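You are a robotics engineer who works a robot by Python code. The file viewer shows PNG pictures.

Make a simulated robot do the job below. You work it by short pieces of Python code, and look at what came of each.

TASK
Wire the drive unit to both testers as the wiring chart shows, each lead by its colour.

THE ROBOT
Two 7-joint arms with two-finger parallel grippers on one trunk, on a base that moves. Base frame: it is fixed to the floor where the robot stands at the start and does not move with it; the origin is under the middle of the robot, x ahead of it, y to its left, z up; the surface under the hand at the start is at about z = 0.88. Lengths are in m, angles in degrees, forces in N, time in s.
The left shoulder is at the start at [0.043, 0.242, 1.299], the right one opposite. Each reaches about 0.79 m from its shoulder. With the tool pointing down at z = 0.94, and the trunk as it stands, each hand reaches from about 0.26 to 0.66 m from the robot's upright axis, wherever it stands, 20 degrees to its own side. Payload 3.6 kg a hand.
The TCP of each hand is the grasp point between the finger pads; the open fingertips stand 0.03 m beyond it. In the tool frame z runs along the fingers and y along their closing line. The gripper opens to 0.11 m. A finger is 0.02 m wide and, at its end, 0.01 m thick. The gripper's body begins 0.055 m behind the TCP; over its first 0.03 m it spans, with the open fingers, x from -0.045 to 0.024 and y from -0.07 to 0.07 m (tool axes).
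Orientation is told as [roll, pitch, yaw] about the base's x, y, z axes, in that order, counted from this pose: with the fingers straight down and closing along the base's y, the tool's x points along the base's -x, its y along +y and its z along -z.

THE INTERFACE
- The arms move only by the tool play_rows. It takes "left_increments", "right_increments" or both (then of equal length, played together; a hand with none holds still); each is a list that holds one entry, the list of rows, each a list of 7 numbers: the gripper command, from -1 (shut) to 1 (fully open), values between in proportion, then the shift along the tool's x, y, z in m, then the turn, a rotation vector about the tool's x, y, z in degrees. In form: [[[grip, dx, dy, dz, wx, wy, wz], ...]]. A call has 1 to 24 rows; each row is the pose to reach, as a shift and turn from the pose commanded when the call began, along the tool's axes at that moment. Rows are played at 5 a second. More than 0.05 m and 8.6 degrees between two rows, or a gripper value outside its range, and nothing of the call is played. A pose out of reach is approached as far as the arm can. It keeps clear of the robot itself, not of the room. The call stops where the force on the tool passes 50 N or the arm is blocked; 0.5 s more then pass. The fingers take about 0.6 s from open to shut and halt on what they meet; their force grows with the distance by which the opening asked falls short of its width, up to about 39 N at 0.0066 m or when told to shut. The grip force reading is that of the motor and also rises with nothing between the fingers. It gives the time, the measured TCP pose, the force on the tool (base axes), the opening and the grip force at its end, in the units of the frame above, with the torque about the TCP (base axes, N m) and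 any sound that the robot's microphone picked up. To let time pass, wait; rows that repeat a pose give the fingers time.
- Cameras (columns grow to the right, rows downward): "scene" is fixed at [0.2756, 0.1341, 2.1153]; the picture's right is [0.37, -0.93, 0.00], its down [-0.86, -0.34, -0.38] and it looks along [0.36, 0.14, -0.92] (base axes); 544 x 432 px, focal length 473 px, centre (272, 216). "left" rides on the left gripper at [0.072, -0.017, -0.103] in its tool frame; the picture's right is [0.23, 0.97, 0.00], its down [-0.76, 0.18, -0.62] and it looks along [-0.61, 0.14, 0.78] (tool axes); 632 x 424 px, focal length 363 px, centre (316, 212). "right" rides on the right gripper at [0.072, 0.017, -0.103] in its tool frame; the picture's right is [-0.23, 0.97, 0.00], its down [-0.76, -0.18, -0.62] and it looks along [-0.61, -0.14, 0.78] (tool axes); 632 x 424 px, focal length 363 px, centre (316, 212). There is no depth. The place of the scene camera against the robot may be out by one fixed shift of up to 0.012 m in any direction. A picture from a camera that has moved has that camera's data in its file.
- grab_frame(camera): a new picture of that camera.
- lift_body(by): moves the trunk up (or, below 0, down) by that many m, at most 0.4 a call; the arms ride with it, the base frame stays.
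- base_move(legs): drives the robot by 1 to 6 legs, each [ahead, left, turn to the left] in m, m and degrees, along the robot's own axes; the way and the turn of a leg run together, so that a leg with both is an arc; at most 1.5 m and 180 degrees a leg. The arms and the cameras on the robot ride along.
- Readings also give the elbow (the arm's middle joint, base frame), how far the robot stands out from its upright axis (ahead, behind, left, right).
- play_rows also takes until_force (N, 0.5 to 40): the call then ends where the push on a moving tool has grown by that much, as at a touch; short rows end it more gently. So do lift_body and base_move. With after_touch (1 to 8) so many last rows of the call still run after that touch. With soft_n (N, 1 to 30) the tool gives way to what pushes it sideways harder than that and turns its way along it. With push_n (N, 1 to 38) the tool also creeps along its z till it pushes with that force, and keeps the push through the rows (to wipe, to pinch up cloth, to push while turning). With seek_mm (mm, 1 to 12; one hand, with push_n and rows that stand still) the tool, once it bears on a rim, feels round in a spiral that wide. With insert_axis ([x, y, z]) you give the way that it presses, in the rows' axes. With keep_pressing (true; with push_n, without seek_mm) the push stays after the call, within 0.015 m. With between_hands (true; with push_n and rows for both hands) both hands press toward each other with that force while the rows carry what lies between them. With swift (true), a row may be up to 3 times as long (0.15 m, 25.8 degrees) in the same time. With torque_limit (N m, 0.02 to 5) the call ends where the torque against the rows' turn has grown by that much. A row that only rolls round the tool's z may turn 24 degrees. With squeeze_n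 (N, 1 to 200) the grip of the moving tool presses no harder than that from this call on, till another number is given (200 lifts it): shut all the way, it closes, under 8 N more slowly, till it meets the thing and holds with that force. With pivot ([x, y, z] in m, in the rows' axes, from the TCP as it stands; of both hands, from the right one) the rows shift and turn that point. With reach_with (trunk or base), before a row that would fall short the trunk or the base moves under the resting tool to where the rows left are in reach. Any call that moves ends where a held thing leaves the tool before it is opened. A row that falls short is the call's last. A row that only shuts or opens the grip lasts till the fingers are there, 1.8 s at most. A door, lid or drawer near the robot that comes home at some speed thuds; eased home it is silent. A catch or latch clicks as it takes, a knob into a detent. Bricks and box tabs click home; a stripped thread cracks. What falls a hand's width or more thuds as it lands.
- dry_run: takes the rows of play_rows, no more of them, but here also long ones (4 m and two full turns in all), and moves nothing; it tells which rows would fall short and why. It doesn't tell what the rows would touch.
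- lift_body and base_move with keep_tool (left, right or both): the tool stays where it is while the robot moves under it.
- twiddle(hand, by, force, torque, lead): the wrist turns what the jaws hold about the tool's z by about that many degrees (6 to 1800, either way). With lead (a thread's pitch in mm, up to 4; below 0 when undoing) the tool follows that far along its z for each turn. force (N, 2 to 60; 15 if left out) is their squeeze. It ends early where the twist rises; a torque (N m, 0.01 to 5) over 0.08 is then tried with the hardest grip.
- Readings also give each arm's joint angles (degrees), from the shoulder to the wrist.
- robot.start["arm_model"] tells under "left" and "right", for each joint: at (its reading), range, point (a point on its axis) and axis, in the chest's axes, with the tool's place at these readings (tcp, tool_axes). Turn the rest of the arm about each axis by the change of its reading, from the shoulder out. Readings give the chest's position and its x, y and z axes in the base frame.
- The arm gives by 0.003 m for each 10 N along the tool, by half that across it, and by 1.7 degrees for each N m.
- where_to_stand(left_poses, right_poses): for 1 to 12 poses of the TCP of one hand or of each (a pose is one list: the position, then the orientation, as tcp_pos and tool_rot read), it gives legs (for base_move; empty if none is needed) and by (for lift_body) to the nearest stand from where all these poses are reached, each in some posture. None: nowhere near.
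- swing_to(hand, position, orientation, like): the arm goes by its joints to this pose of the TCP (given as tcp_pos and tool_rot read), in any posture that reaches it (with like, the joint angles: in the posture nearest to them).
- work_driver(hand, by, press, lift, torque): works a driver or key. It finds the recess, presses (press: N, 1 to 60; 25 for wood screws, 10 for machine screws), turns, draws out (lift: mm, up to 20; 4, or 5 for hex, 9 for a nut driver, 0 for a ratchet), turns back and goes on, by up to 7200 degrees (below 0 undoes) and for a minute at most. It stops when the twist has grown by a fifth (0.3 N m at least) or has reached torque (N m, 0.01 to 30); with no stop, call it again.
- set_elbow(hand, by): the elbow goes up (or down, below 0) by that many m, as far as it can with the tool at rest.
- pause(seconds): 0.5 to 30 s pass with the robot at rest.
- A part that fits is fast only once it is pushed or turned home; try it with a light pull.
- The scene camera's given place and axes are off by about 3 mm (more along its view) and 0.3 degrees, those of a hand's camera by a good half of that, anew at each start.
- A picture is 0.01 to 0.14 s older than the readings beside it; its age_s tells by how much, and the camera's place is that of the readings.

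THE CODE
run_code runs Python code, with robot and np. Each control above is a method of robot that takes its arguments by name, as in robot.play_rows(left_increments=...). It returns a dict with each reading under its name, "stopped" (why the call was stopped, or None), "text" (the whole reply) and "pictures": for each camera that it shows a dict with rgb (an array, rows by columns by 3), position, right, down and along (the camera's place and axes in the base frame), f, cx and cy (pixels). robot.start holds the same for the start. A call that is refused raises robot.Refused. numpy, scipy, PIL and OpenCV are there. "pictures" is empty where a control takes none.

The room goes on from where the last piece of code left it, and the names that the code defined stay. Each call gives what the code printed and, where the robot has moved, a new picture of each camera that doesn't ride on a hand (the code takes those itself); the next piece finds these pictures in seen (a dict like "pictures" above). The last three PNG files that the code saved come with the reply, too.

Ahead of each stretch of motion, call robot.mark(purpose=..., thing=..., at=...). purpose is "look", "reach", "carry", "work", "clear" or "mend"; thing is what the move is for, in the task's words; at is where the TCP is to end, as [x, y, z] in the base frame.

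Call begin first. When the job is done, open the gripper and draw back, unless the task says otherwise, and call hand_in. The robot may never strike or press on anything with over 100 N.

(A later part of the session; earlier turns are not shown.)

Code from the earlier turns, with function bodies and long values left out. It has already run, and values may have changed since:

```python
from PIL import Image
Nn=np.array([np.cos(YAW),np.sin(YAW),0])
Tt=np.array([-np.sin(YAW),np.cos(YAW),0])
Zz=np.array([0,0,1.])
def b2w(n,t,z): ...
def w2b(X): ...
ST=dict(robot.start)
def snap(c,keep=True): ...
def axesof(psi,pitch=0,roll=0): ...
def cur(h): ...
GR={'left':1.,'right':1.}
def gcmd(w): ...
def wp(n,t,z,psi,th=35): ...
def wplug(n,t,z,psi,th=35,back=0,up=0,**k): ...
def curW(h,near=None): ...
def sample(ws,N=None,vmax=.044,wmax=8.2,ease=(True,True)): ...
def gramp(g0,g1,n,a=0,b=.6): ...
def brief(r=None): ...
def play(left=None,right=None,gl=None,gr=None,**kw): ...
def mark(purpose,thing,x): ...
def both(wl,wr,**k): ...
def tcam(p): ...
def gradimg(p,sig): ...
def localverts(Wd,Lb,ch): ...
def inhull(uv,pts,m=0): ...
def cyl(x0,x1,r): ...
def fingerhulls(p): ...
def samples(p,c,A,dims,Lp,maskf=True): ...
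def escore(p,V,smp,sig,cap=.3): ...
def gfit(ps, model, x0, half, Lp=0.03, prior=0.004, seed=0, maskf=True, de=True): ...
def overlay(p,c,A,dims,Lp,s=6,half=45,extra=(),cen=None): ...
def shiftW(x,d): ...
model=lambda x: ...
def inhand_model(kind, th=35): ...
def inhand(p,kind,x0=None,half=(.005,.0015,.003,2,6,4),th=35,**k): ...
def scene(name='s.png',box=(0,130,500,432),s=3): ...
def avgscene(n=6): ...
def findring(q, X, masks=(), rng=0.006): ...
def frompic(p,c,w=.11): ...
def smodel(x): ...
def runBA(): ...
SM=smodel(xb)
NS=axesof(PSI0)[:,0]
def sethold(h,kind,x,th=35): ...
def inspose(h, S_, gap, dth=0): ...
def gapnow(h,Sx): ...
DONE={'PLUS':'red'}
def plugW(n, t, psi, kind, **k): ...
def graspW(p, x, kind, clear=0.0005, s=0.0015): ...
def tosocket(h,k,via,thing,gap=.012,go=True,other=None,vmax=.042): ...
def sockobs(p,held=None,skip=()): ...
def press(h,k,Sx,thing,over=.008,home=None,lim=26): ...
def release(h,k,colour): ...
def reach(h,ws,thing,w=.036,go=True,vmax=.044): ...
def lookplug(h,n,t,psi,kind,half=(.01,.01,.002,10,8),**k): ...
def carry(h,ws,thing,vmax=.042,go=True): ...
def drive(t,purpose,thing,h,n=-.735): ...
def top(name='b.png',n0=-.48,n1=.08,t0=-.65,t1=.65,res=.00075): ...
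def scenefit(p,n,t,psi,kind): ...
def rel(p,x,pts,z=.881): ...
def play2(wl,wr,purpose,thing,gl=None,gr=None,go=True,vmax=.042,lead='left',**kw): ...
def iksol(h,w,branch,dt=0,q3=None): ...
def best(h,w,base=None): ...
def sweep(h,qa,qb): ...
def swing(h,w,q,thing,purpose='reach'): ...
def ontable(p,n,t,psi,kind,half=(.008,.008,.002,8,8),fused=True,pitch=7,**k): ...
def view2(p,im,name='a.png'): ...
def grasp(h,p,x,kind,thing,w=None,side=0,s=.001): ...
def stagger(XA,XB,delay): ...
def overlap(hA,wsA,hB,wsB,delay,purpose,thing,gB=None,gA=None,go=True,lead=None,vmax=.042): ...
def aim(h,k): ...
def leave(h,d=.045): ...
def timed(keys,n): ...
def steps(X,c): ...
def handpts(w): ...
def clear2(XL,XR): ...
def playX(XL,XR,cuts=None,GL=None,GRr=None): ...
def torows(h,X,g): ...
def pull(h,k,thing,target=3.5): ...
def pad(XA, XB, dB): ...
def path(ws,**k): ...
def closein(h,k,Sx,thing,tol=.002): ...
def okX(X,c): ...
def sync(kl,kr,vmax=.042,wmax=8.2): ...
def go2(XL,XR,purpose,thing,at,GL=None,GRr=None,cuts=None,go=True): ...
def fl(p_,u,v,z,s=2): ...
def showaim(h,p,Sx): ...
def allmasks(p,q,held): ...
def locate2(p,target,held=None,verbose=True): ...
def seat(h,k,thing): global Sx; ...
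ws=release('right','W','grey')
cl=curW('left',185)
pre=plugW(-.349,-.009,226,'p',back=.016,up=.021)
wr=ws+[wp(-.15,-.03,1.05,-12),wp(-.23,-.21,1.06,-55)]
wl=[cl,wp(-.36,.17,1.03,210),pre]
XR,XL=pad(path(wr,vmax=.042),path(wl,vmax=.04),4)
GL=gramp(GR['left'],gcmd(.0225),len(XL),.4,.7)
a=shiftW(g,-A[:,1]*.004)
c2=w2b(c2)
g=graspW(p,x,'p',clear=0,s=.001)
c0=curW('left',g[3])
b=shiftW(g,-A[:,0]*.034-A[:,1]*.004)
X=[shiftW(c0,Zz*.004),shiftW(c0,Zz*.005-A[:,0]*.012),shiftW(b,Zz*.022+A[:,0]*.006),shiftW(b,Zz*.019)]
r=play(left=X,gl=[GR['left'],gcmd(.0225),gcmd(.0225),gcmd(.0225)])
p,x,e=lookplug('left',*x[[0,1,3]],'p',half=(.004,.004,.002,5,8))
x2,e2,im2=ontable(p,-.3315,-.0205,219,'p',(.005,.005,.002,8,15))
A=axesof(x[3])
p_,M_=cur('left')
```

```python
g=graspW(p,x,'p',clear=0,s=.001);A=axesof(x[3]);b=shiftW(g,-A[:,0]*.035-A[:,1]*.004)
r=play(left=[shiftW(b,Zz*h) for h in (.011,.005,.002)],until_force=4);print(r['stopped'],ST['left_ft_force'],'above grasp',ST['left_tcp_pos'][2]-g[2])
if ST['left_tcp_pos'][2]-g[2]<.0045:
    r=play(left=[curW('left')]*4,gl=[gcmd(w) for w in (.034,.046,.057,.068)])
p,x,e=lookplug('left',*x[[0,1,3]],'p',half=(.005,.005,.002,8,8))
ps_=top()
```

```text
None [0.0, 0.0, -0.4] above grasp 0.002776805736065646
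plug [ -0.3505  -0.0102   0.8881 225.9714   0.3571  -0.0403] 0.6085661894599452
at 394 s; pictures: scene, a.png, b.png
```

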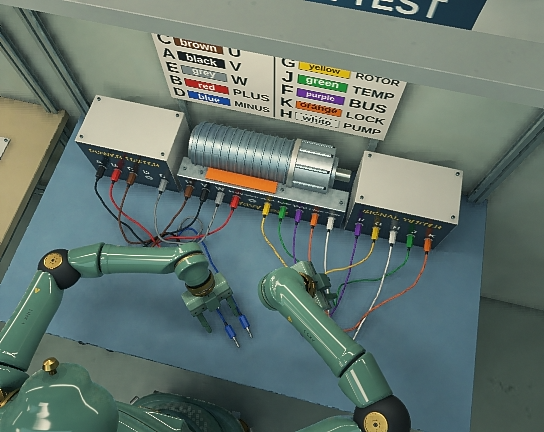

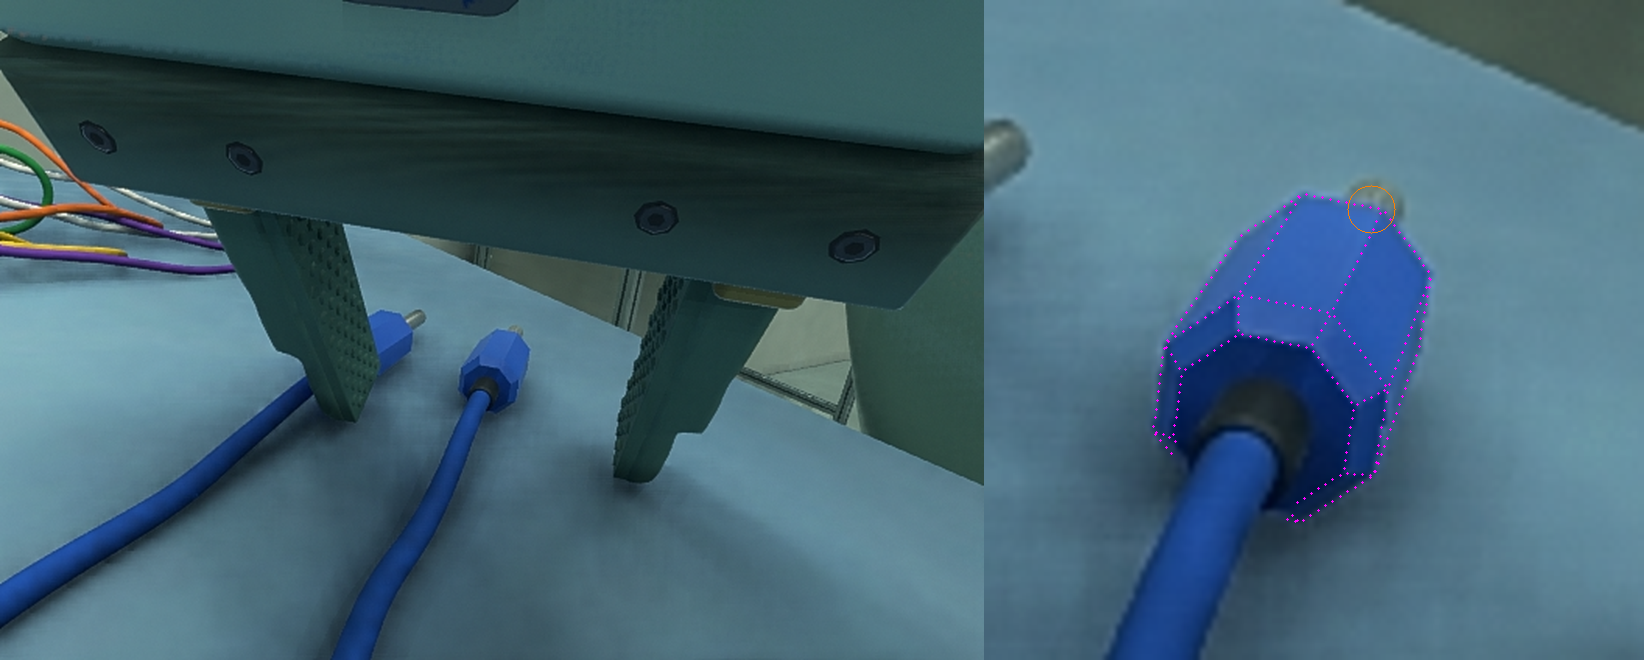

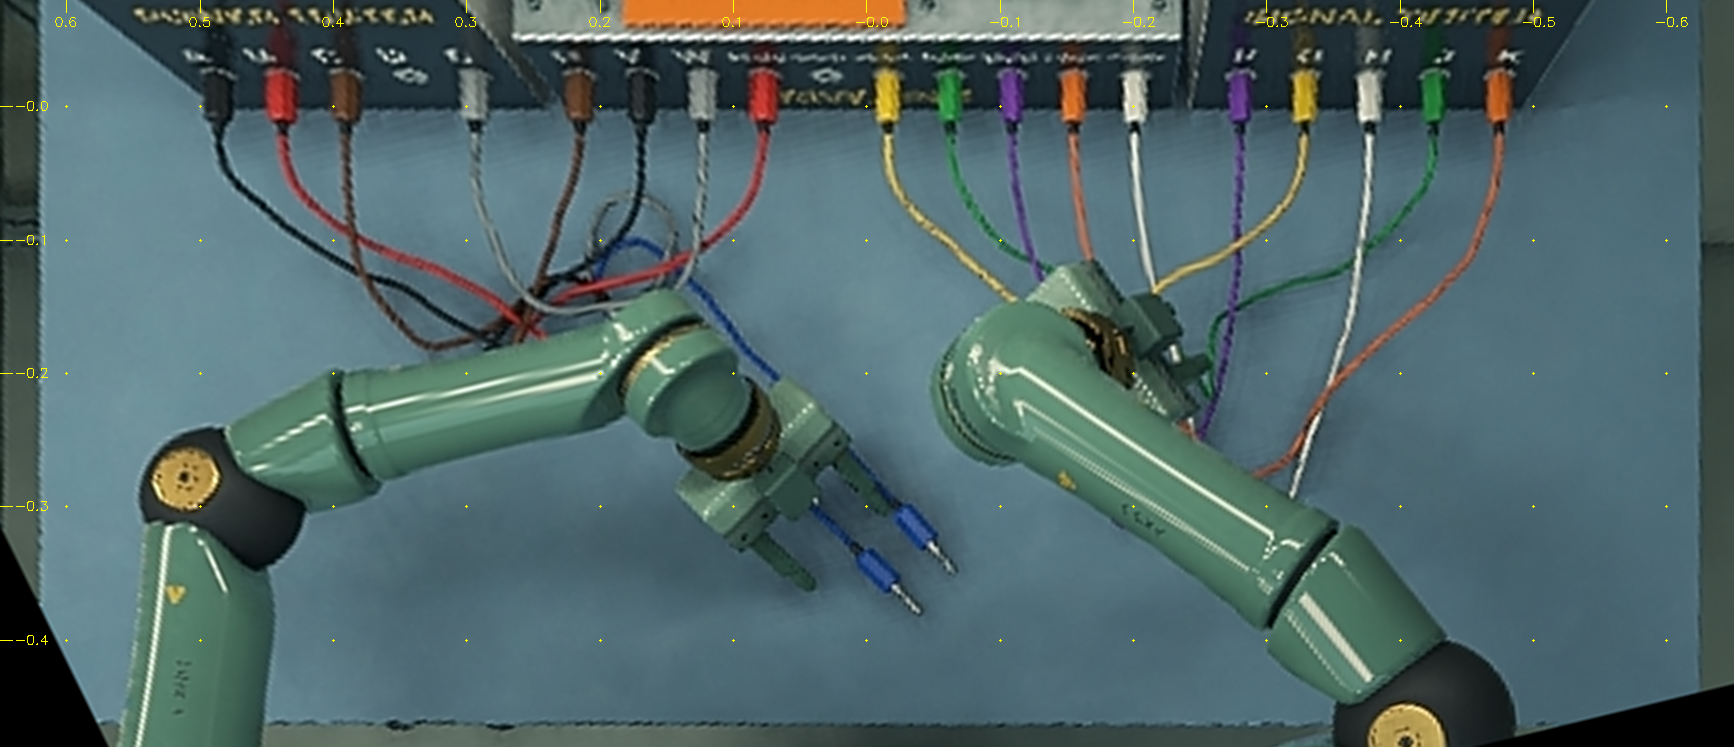

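```python
g=graspW(p,x,'p',clear=0,s=.001);A=axesof(x[3]);mark('reach','blue lead',g)
b=shiftW(g,-A[:,0]*.035+Zz*.0045)
r=play(left=[b,shiftW(b,A[:,0]*.002),shiftW(b,A[:,0]*.014),shiftW(b,A[:,0]*.026)],gl=gcmd(.031))
p,x,e=lookplug('left',*x[[0,1,3]],'p',half=(.004,.004,.002,5,6))
x2,e2,im2=ontable(p,-.317,-.037,222,'p',(.006,.006,.002,10,15));print(x2,e2)
ok=grasp('left',p,x,'p','blue lead');print(ok)
```

```text
plug [ -0.3494  -0.0099   0.8884 226.2051   1.3173  -0.0915] 0.6021517460107688
[ -0.3158  -0.036    0.8894 219.6772   0.0241   0.4968] 0.5891352266401022
down: F [-0.6 -0.8  0.3] z 0.9099 above aim -0.0001 stopped in row 6 (le
  > left joints allow a turn about the tool's z of: [270.0, -70.0]
left tcp [-0.3406  0.0034  0.91  ] ang [-133.7   34.9   -0.2] F [-0.6  0.1  0.3] w 0.017 gf 39.0 q [ 91   2 -90  84 -94  81 100] elb [-0.33  0.36  1.08]
right tcp [-0.23   -0.2116  1.0601] ang [-55.   34.7  -0.1] F [-0.5  0.7  0.1] w 0.031 gf 0.1 q [ 146   53 -129  118 -136  110 -104] elb [-0.48 -0.34  1.26]
t 397.4 base [-0.7299  0.1416] 7.9 chest z 1.1352
in hand [-0.0023 -0.0001  0.0024 -0.657   0.3224 -0.5071] 0.4907780121912126
True
at 397 s; pictures: scene, a.png
```

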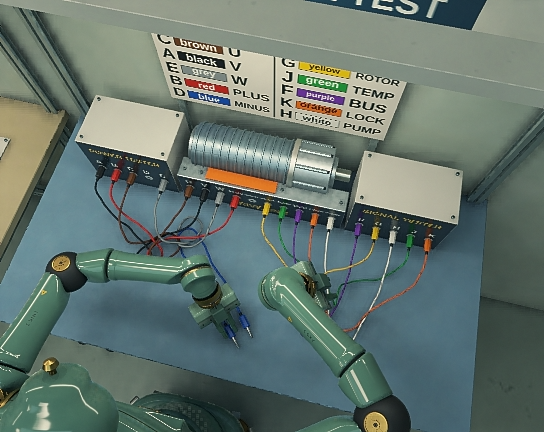

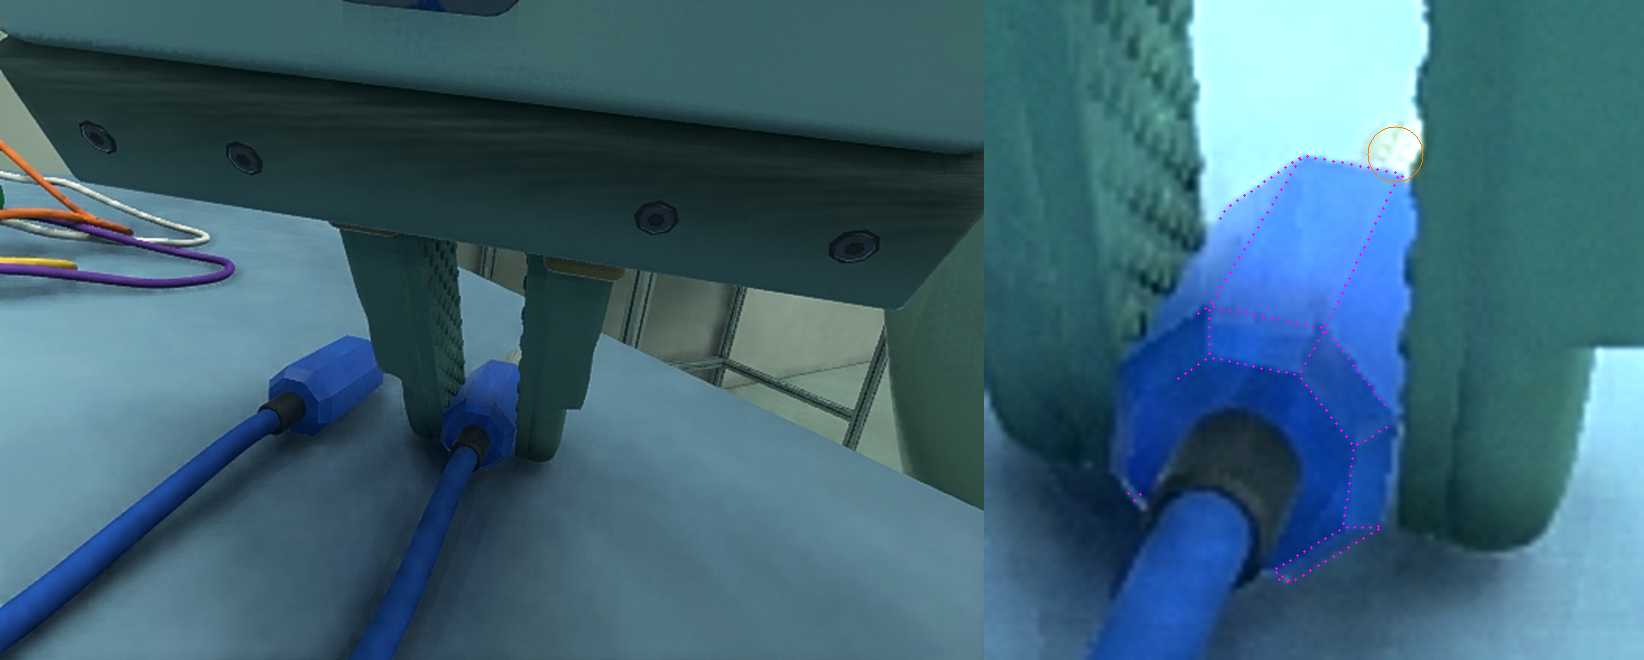

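```python
cl=curW('left',226);cr=curW('right',-55)
wl=[cl,shiftW(cl,Zz*.03+Tt*.006),wplug(-.405,.13,.955,203),wplug(-.40,.27,.965,178)]
pre=plugW(-.316,-.036,-140,'p',back=.022,up=.016)
wr=[cr,wp(-.28,-.15,1.03,-105),pre]
XL,XR=pad(path(wl,vmax=.04),path(wr,vmax=.04),2)
print(clear2(XL,XR))
if float(clear2(XL,XR).split()[2])>.02 and go2(XL,XR,'reach','blue lead',pre):
    p,x,e=lookplug('right',-.316,-.036,-140,'p',half=(.014,.014,.002,12,8));ps_=top()
```

```text
min clearance 0.081 at 14, max plug distance 0.446
15 min clearance 0.081 at 14, max plug distance 0.446
every row is in reach
  > left joints allow a turn about the tool's z of: [200.0, -130.0]
  > right joints allow a turn about the tool's z of: [210.0, -150.0]
left tcp [-0.3851  0.2694  0.9878] ang [-182.2   35.2    0.2] F [-1.  -0.1 -0.3] w 0.017 gf 38.9 q [110  35 -98 112 -90 116  35] elb [-0.37  0.54  1.17]
right tcp [-0.2932 -0.0155  0.9443] ang [-139.8   35.3    0.3] F [ 0.5 -0.7 -0.7] w 0.031 gf 0.0 q [ 108   23 -105   92 -121  139  -25] elb [-0.34 -0.2   1.16]
t 400.8 base [-0.7299  0.1416] 7.9 chest z 1.1371
plug [  -0.3203   -0.0394    0.8875 -137.0091   -0.425    -0.0927] 0.5971417548066951
at 401 s; pictures: scene, a.png, b.png
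```

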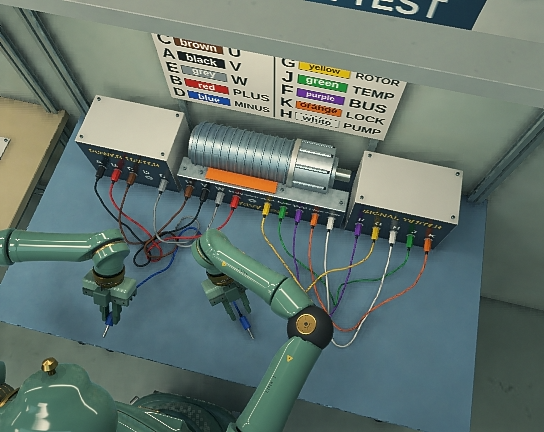

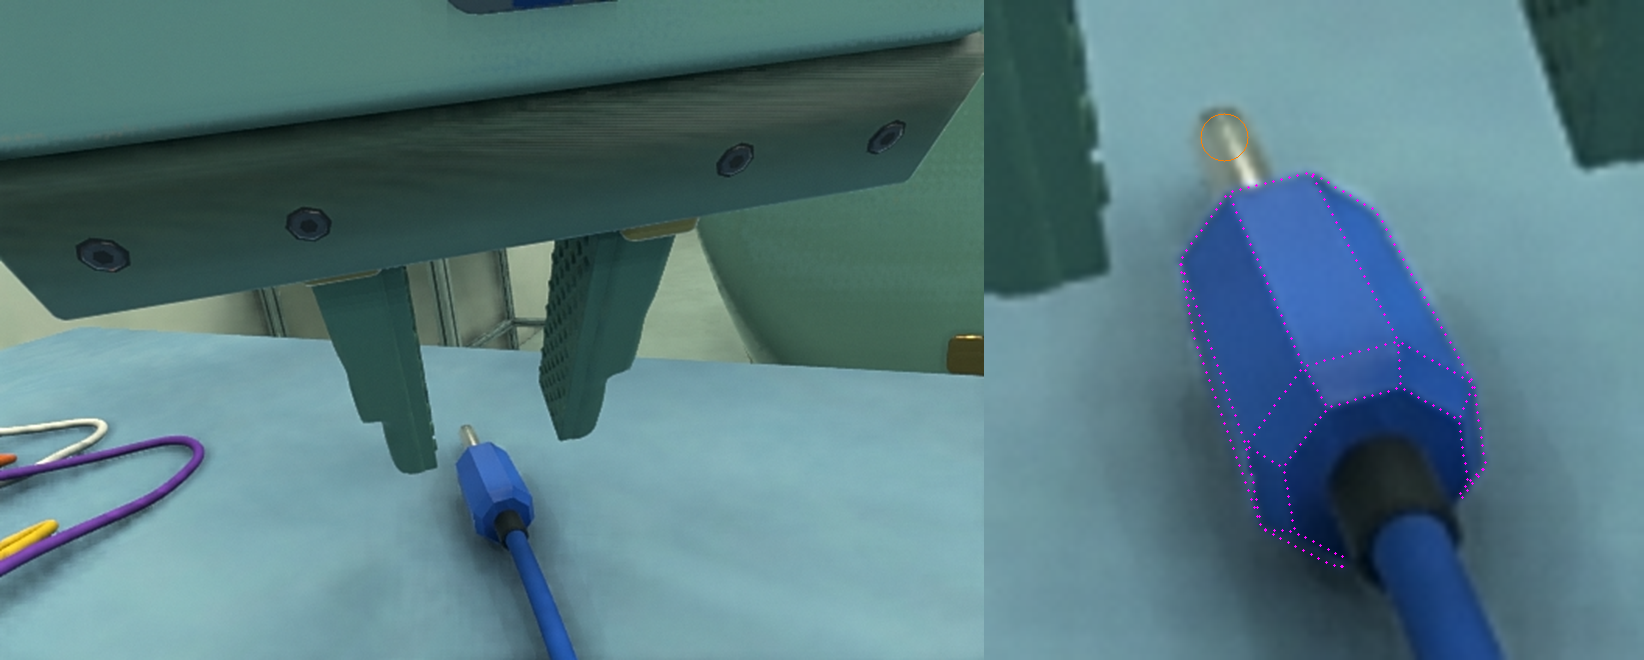

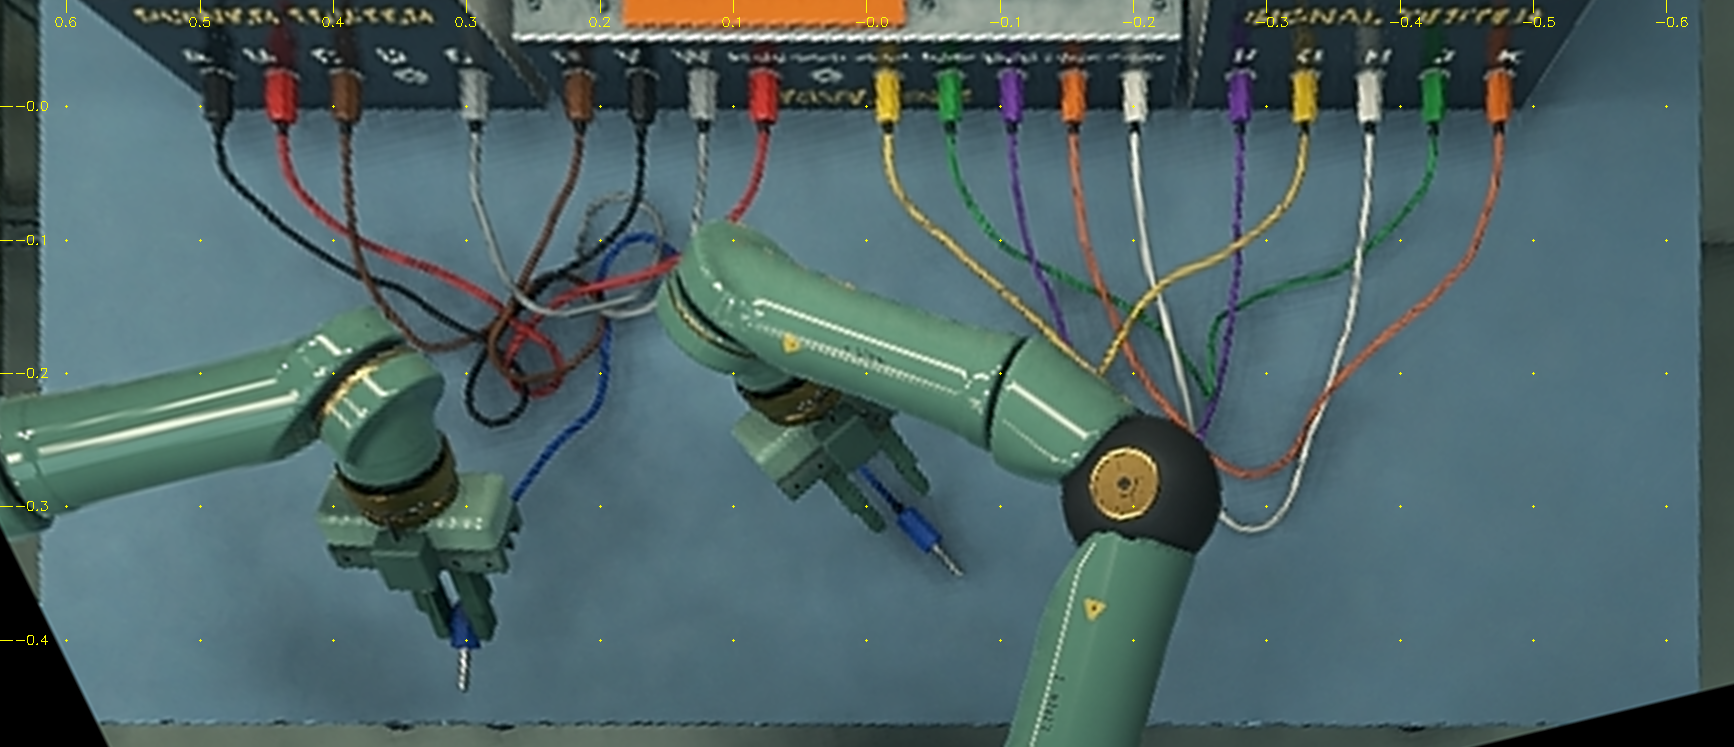

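```python
ok=grasp('right',p,x,'p','blue lead');print(ok)
cl=curW('left',178);cr=curW('right',-137)
XL,XR=sync([(0,cl),(6,wplug(-.46,.33,.975,152)),(13,wplug(-.42,.385,1.08,100))],
 [(0,cr),(1.5,shiftW(cr,Zz*.022-Nn*.012-Tt*.008)),(6,wplug(-.455,-.115,.96,-132)),(13,wplug(-.42,-.125,1.08,-92))])
print(clear2(XL,XR))
if ok and float(clear2(XL,XR).split()[2])>.02 and go2(XL,XR,'carry','blue lead',XL[-1]): ps_=top()
```

```text
down: F [ 0.1 -0.2  2.6] z 0.9108 above aim 0.0019 stopped in row 9 (ri
  > right joints allow a turn about the tool's z of: [210.0, -150.0]
left tcp [-0.3851  0.2693  0.9879] ang [-182.2   35.2    0.2] F [-0.3 -0.4 -0.5] w 0.017 gf 39.1 q [110  35 -98 112 -90 116  35] elb [-0.37  0.54  1.17]
right tcp [-0.3099 -0.03    0.9111] ang [-137.3   34.8   -0.2] F [ 0.   0.2 -0.2] w 0.0165 gf 38.9 q [ 104   26 -106   97 -123  135  -22] elb [-0.35 -0.21  1.14]
t 404.1 base [-0.7299  0.1416] 7.9 chest z 1.1371
in hand [-0.0027 -0.0001  0.0027 -0.0819 -0.1702 -0.1752] 0.5423347519640096
True
min clearance 0.088 at 12, max plug distance 0.514
14 min clearance 0.088 at 12, max plug distance 0.514
every row is in reach
  > left joints allow a turn about the tool's z of: [120.0, -230.0]
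  > right joints allow a turn about the tool's z of: [240.0, -120.0]
left tcp [-0.4175  0.37    1.1011] ang [100.1  35.1   0.1] F [-0.  -0.3 -0.6] w 0.017 gf 39.0 q [ 149   35 -112  132 -105  138  -48] elb [-0.45  0.54  1.33]
right tcp [-0.4184 -0.1096  1.1019] ang [-91.9  34.8  -0.2] F [ 0.1 -0.3 -0.5] w 0.0165 gf 37.9 q [ 148   41 -108  137 -114  145  -60] elb [-0.46 -0.28  1.31]
t 407.4 base [-0.7299  0.1416] 7.9 chest z 1.1363
at 407 s; pictures: scene, a.png, b.png
```

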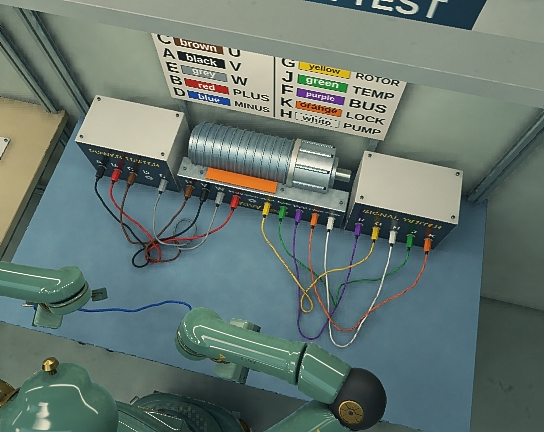

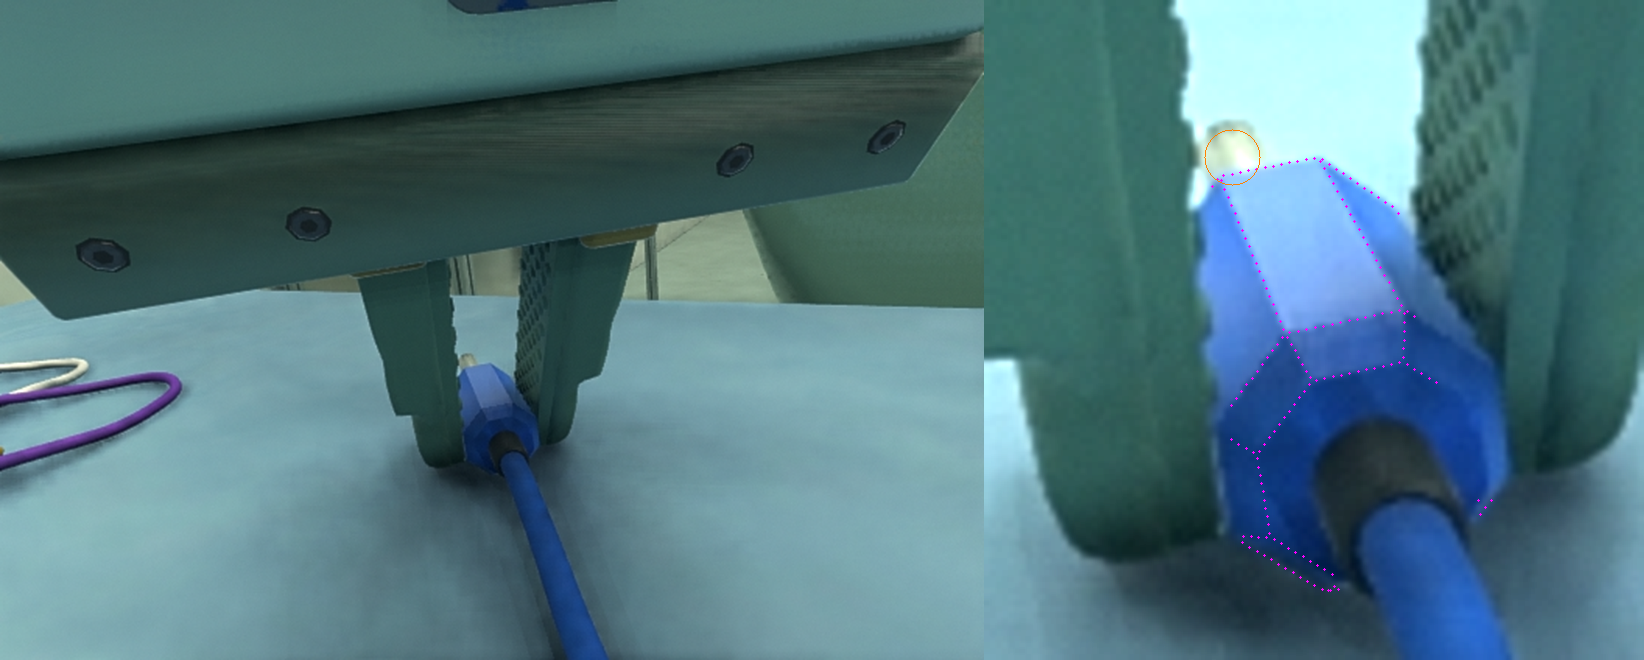

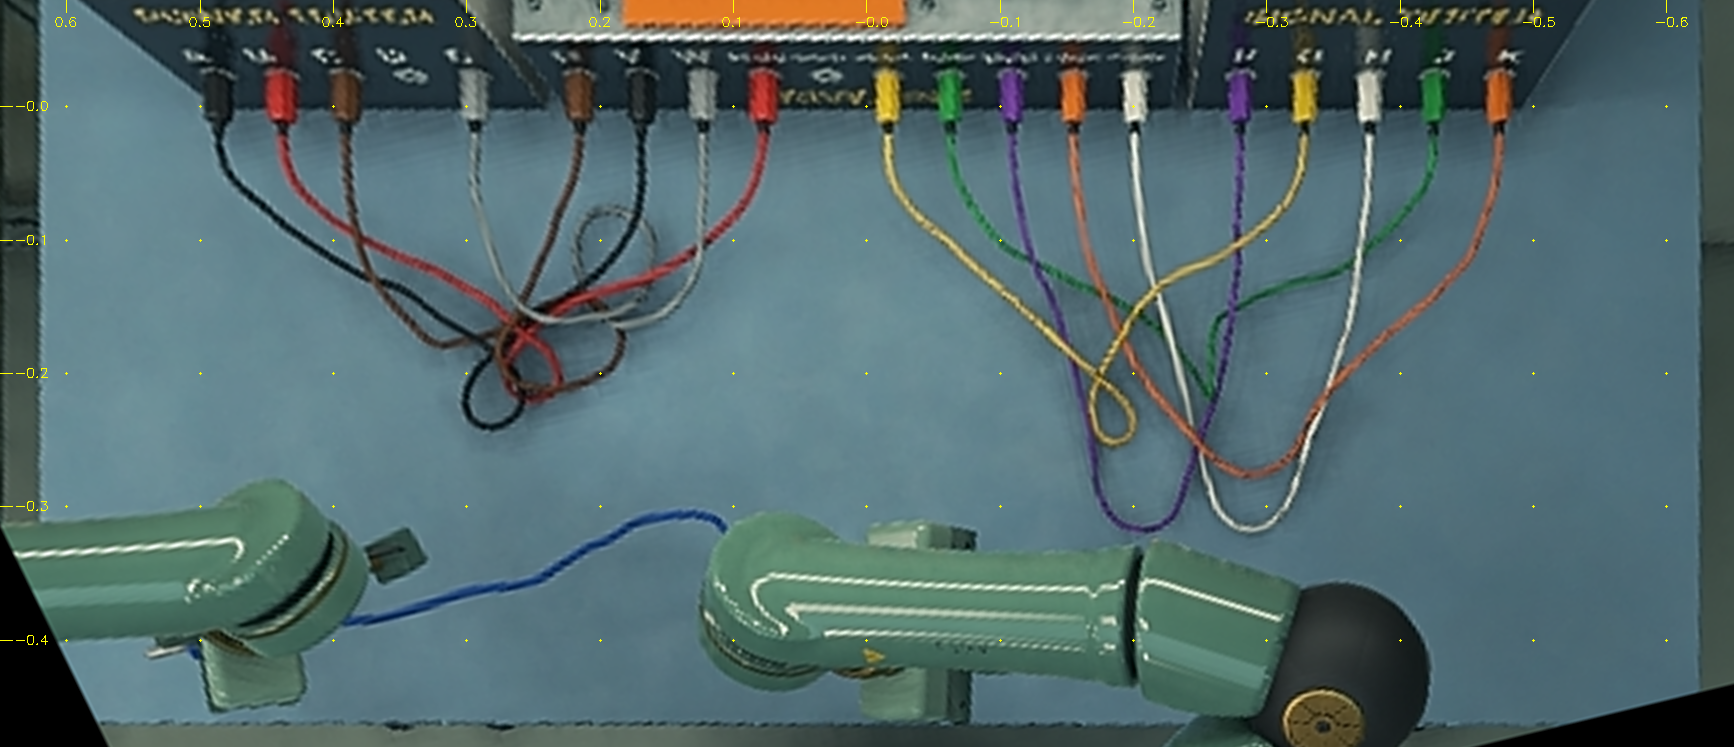

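```python
cl=curW('left',100);cr=curW('right',-92)
tl=inspose('left',SM['D'],.012);tr=inspose('right',SM['MINUS'],.012)
XL,XR=sync([(0,cl),(6,wplug(-.30,.375,1.125,52)),(13,wplug(-.15,.33,1.035,5)),(15.5,shiftW(tl,-NS*.018+Zz*.02)),(17,tl)],
 [(0,cr),(6,wplug(-.30,-.085,1.125,-48)),(13,wplug(-.15,.01,1.035,-4)),(15.5,shiftW(tr,-NS*.018+Zz*.02)),(17,tr)])
print(clear2(XL,XR))
if float(clear2(XL,XR).split()[2])>.02 and go2(XL,XR,'carry','blue lead to D and MINUS',tl):
    aim('right','MINUS');Sx=aim('left','D')
```

```text
min clearance 0.082 at 2, max plug distance 0.513
18 min clearance 0.082 at 2, max plug distance 0.513
every row is in reach
  > left joints allow a turn about the tool's z of: [50.0, -330.0]
  > right joints allow a turn about the tool's z of: [320.0, -60.0]
left tcp [-0.0728  0.3191  0.9634] ang [-0.2 35.2  0.1] F [ 0.8 -0.1  0. ] w 0.017 gf 38.5 q [ 116   32 -114   91 -129   66 -130] elb [-0.37  0.53  1.19]
right tcp [-0.0739  0.0214  0.9621] ang [-0.1 35.5  0. ] F [ 0.3  0.1 -0.5] w 0.0165 gf 39.5 q [ 114   25 -111   88 -132   71 -126] elb [-0.35 -0.21  1.19]
t 411.4 base [-0.7299  0.1416] 7.9 chest z 1.1354
in hand [-0.0038 -0.      0.0032 -0.7693 -0.219  -0.3918] 0.5825147657428307
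arcs {'V': 3, 'W': 0, 'PLUS': 0, 'MINUS': 22, 'ROTOR': 0, 'TEMP': 39, 'BUS': 37} shift [ 0.0018 -0.0001 -0.0007] rms 0.81
tip offset [0.0125 0.0002 0.0015]
in hand [-0.0037 -0.0001  0.0029  0.78    0.2819  0.0695] 0.5428751375746605
arcs {'A': 18, 'B': 18, 'C': 0, 'D': 20, 'E': 9, 'U': 0} shift [ 0.0002 -0.0007  0.    ] rms 0.32
tip offset [0.0108 0.0001 0.0017]
at 411 s; pictures: scene, r.png, l.png
```

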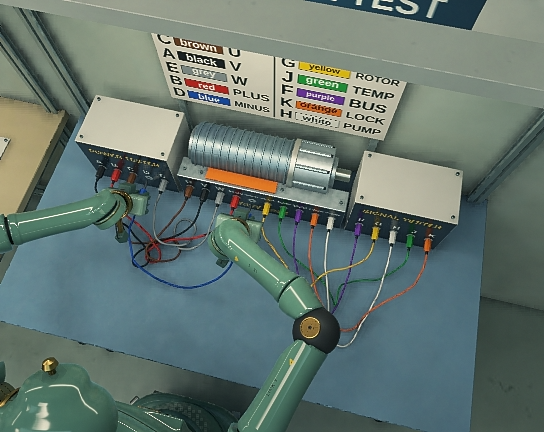

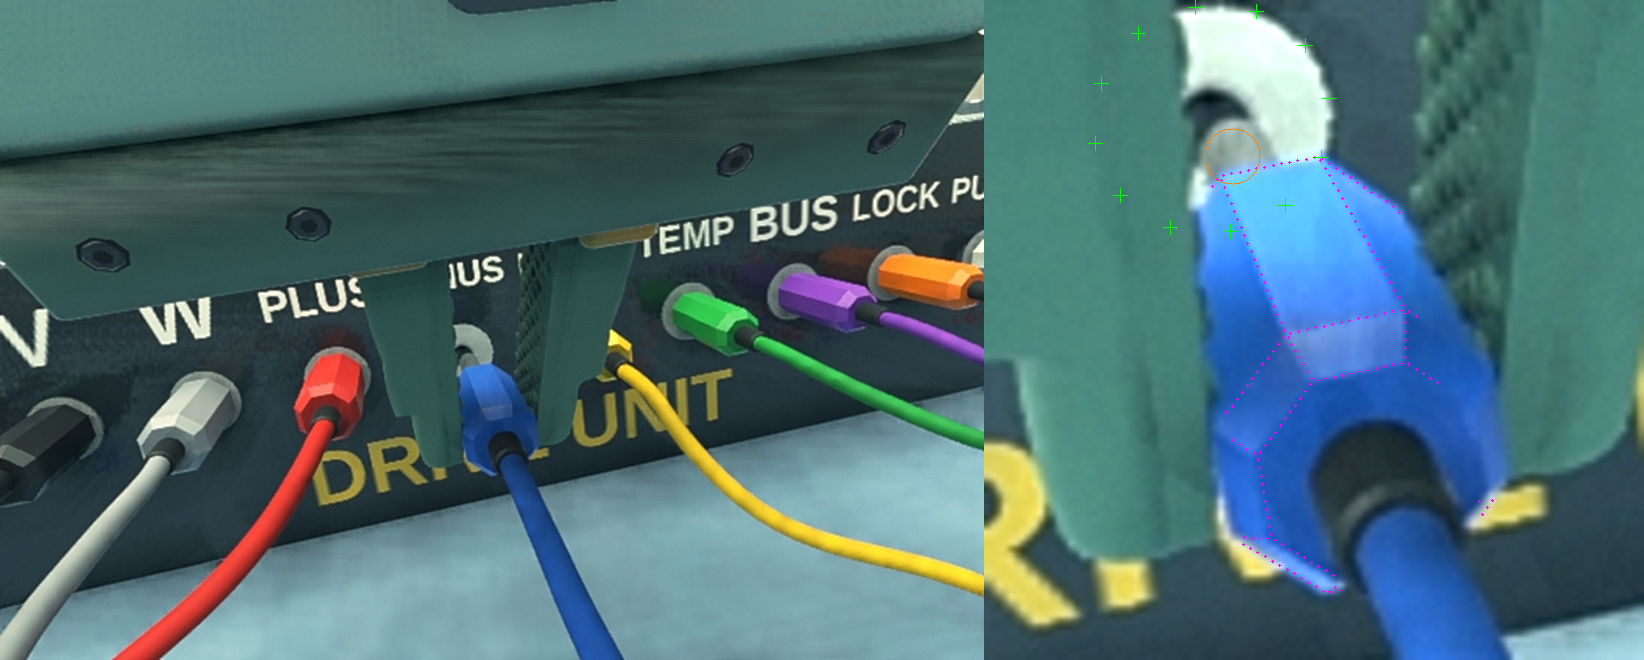

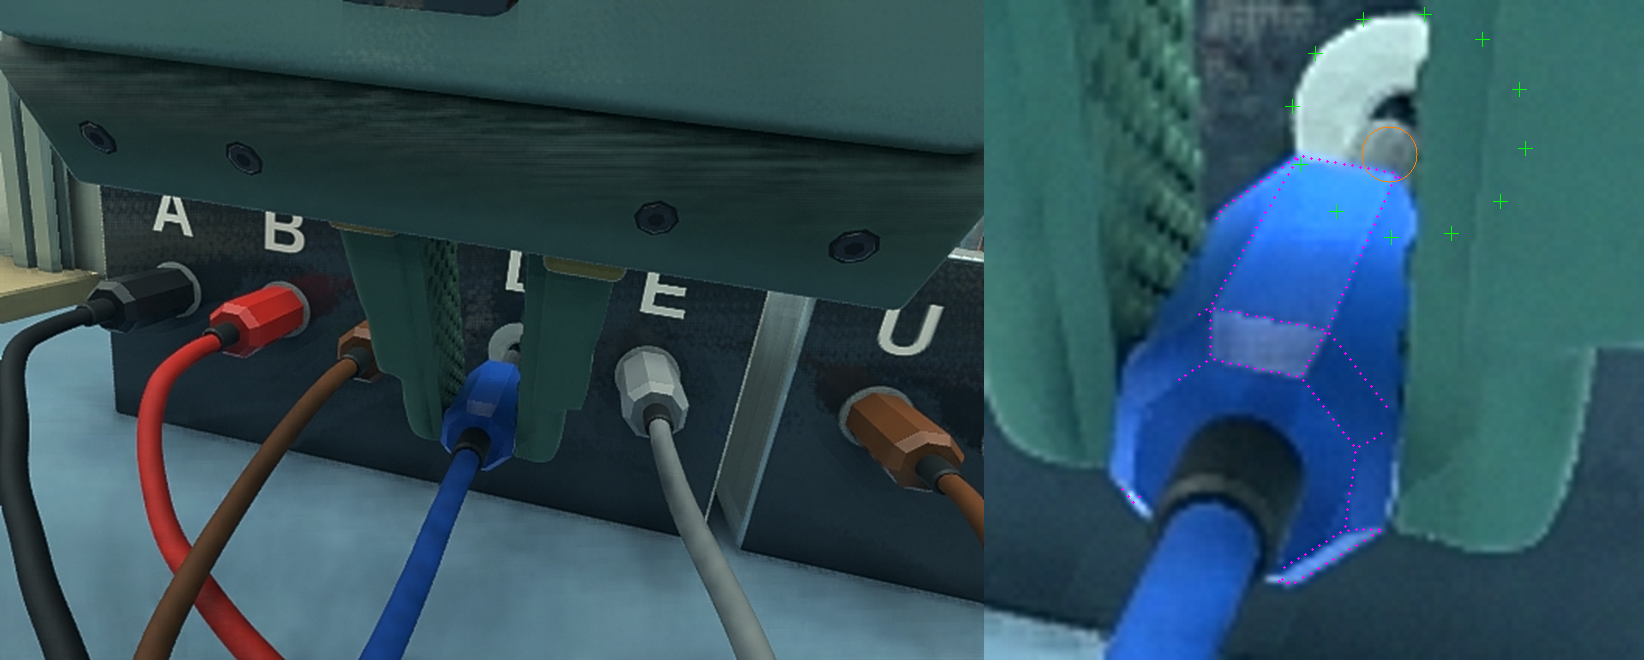

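```python
okL=seat('left','D','blue lead');print(okL)
import shutil;shutil.copy('a.png','l.png')
if okL:
    wsl=release('left','D','blue')
    Sx=aim('right','MINUS');okR=seat('right','MINUS','blue lead');print(okR)
```

```text
press: None ['heard: snap'] F [-17.7   0.6   0.6] T [-0.01, 0.16, -0.05] tip [-0.028  -0.0012  0.0008]
pull: F [ 6.3 -0.7  0.2] [] tip [-0.0289 -0.0005  0.0004] ['A', 'B', 'C', 'D', 'E', 'U']
True
in hand [-0.004  -0.      0.0033 -0.7708 -0.1328 -0.619 ] 0.5785981150209744
arcs {'V': 9, 'W': 8, 'PLUS': 6, 'MINUS': 23, 'ROTOR': 0, 'TEMP': 28, 'BUS': 26} shift [-0.0002  0.      0.0003] rms 0.75
tip offset [ 0.0124 -0.0001  0.0013]
press: None ['heard: snap'] F [-16.7  -3.1   0.7] T [-0.08, 0.11, -0.03] tip [-0.0293 -0.0004  0.0018]
pull: F [ 3.1 -0.7  0.6] [] tip [-0.0284  0.0002  0.0002] ['W', 'PLUS', 'MINUS', 'ROTOR', 'TEMP', 'BUS']
True
at 422 s; pictures: scene, l.png, r.png, a.png
```

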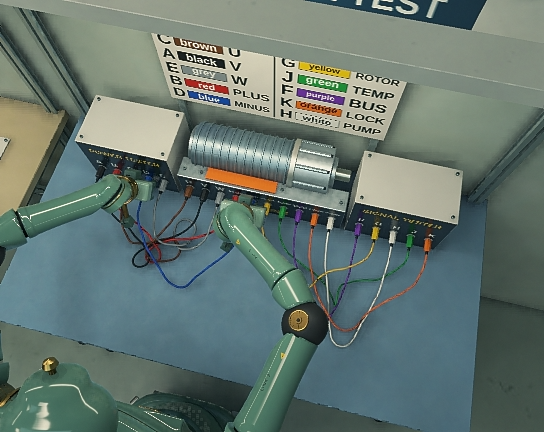

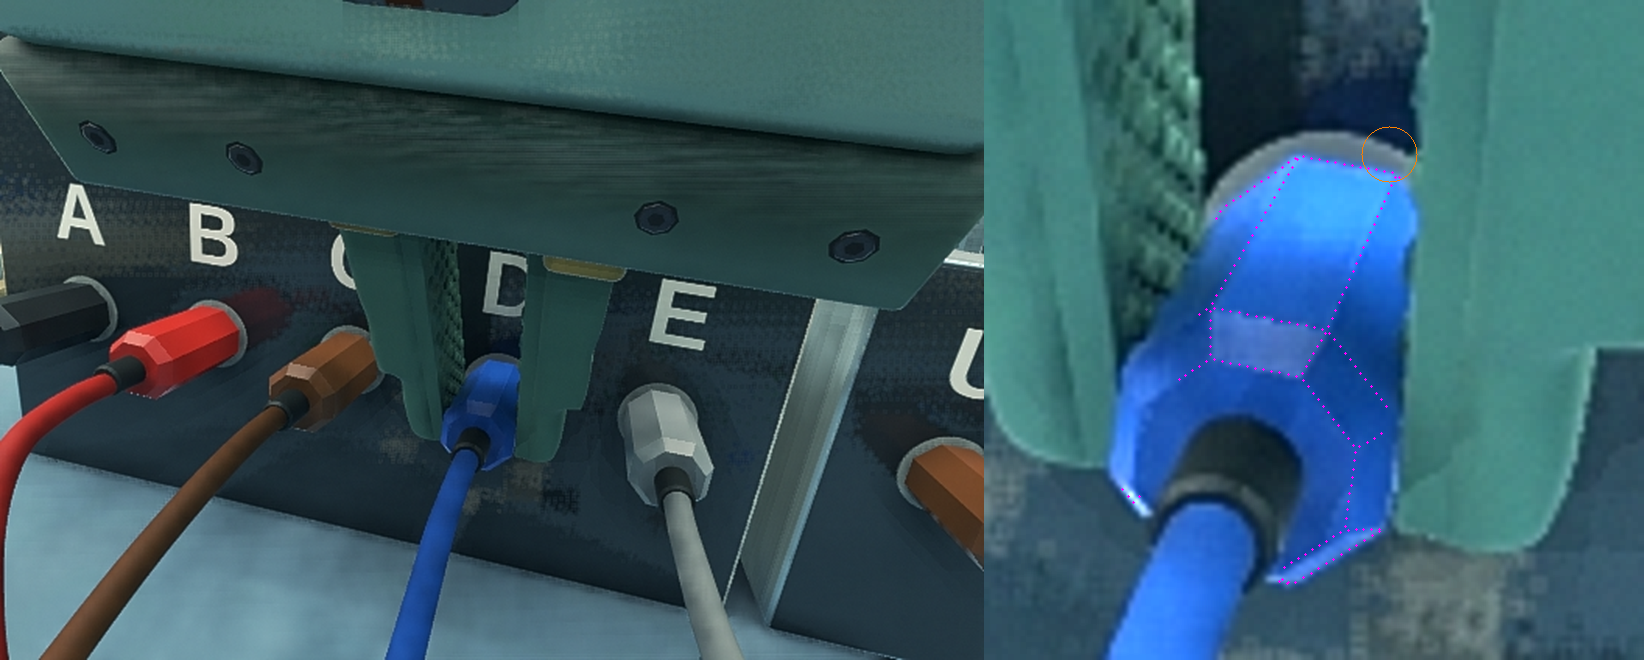

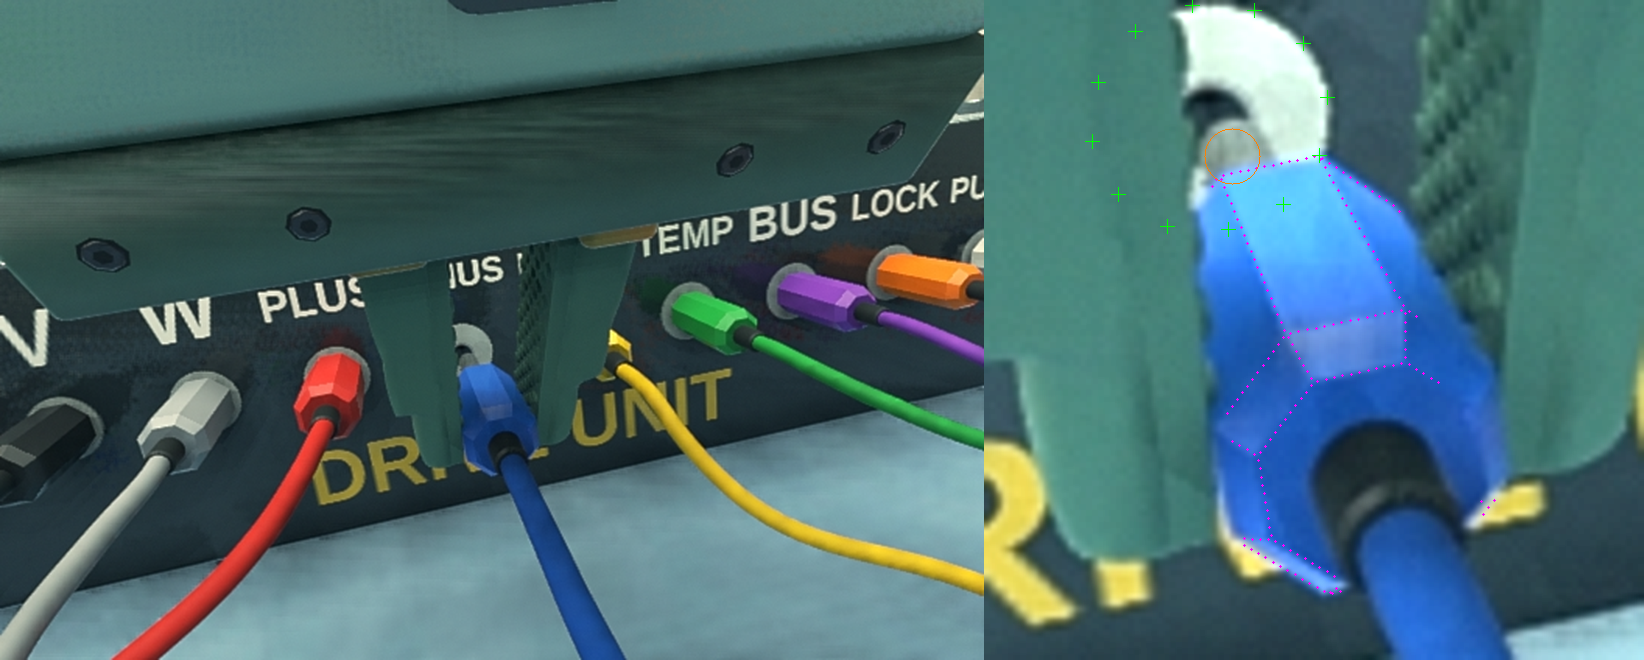

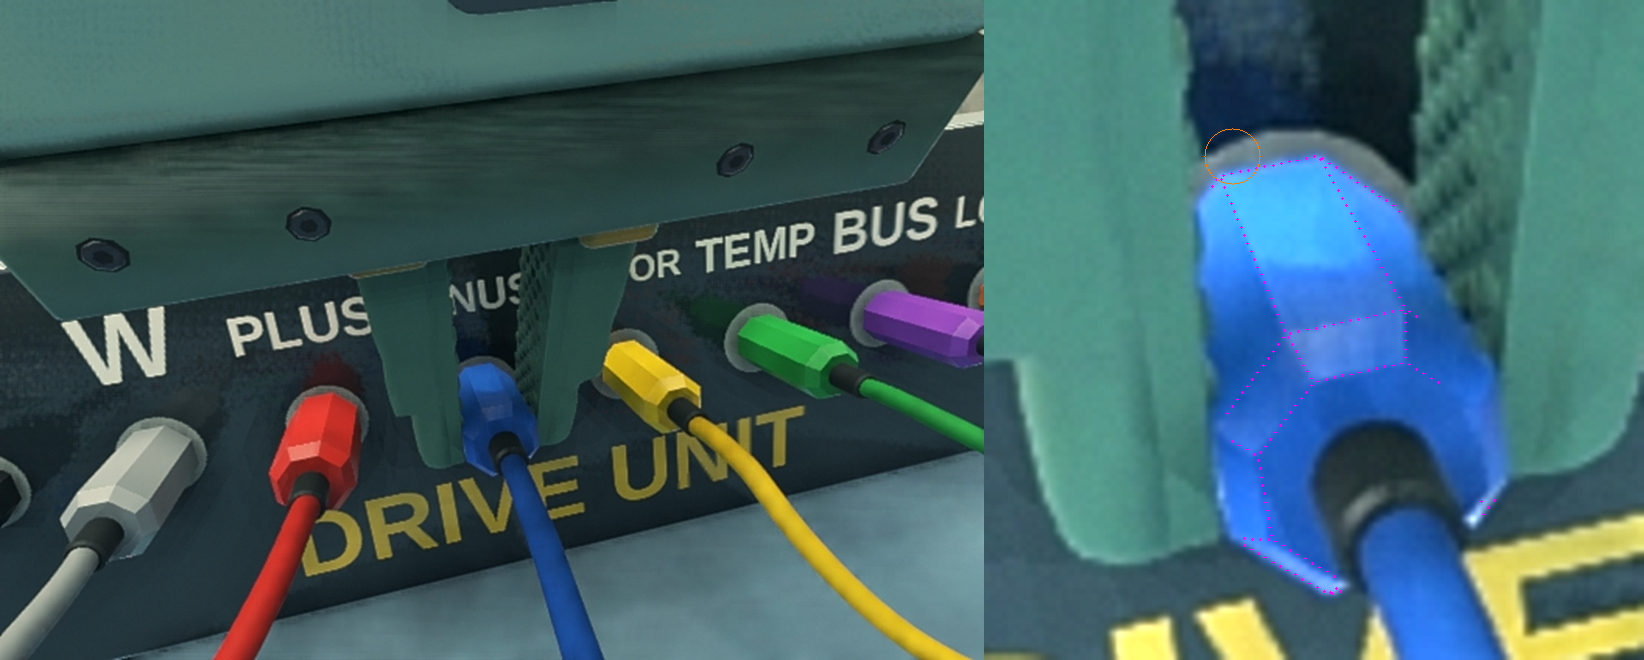

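```python
wsr=release('right','MINUS','blue');wsl[0]=curW('left')
wl=wsl+[wp(-.16,.335,1.07,0),wp(-.27,.37,1.13,0)]
wr=wsr+[wp(-.16,-.005,1.07,0),wp(-.27,-.08,1.13,0)]
XL,XR=both(wl,wr,vmax=.04);n=len(XL)
ok=go2(XL,XR,'clear','blue lead',XR[-1],GL=gramp(GR['left'],1.,n,.45,.9),GRr=gramp(GR['right'],1.,n,.45,.9))
ps_=top();print(DONE,len(DONE))
Image.fromarray(np.clip(ps_['rgb'],0,255).astype(np.uint8)).crop((60,20,490,360)).resize((1720,1360),Image.LANCZOS).save('s.png')
a=np.hstack([snap('left')['rgb'][::-1,::-1],snap('right')['rgb'][::-1,::-1]]);Image.fromarray(a).resize((1896,636),Image.LANCZOS).save('a.png')
```

```text
10 min clearance 0.126 at 1, max plug distance 0.450
every row is in reach
  > left joints allow a turn about the tool's z of: [40.0, -340.0]
  > right joints allow a turn about the tool's z of: [340.0, -40.0]
left tcp [-0.2681  0.3672  1.1298] ang [ 0. 35.  0.] F [ 0.4 -0.5 -0.3] w 0.1098 gf 0.0 q [ 150   57 -111  130 -118   93 -136] elb [-0.5   0.63  1.27]
right tcp [-0.2714 -0.0807  1.132 ] ang [ 0.2 35.1  0.2] F [-0.6  0.6  0.2] w 0.11 gf 0.0 q [ 146   57 -106  131 -120   96 -136] elb [-0.5  -0.35  1.26]
t 424.9 base [-0.7299  0.1416] 7.9 chest z 1.135
{'PLUS': 'red', 'V': 'black', 'A': 'black', 'B': 'red', 'C': 'brown', 'TEMP': 'green', 'J': 'green', 'U': 'brown', 'PUMP': 'white', 'H': 'white', 'BUS': 'purple', 'F': 'purple', 'LOCK': 'orange', 'K': 'orange', 'G': 'yellow', 'ROTOR': 'yellow', 'E': 'grey', 'W': 'grey', 'D': 'blue', 'MINUS': 'blue'} 20
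at 425 s; pictures: scene, b.png, s.png, a.png
```

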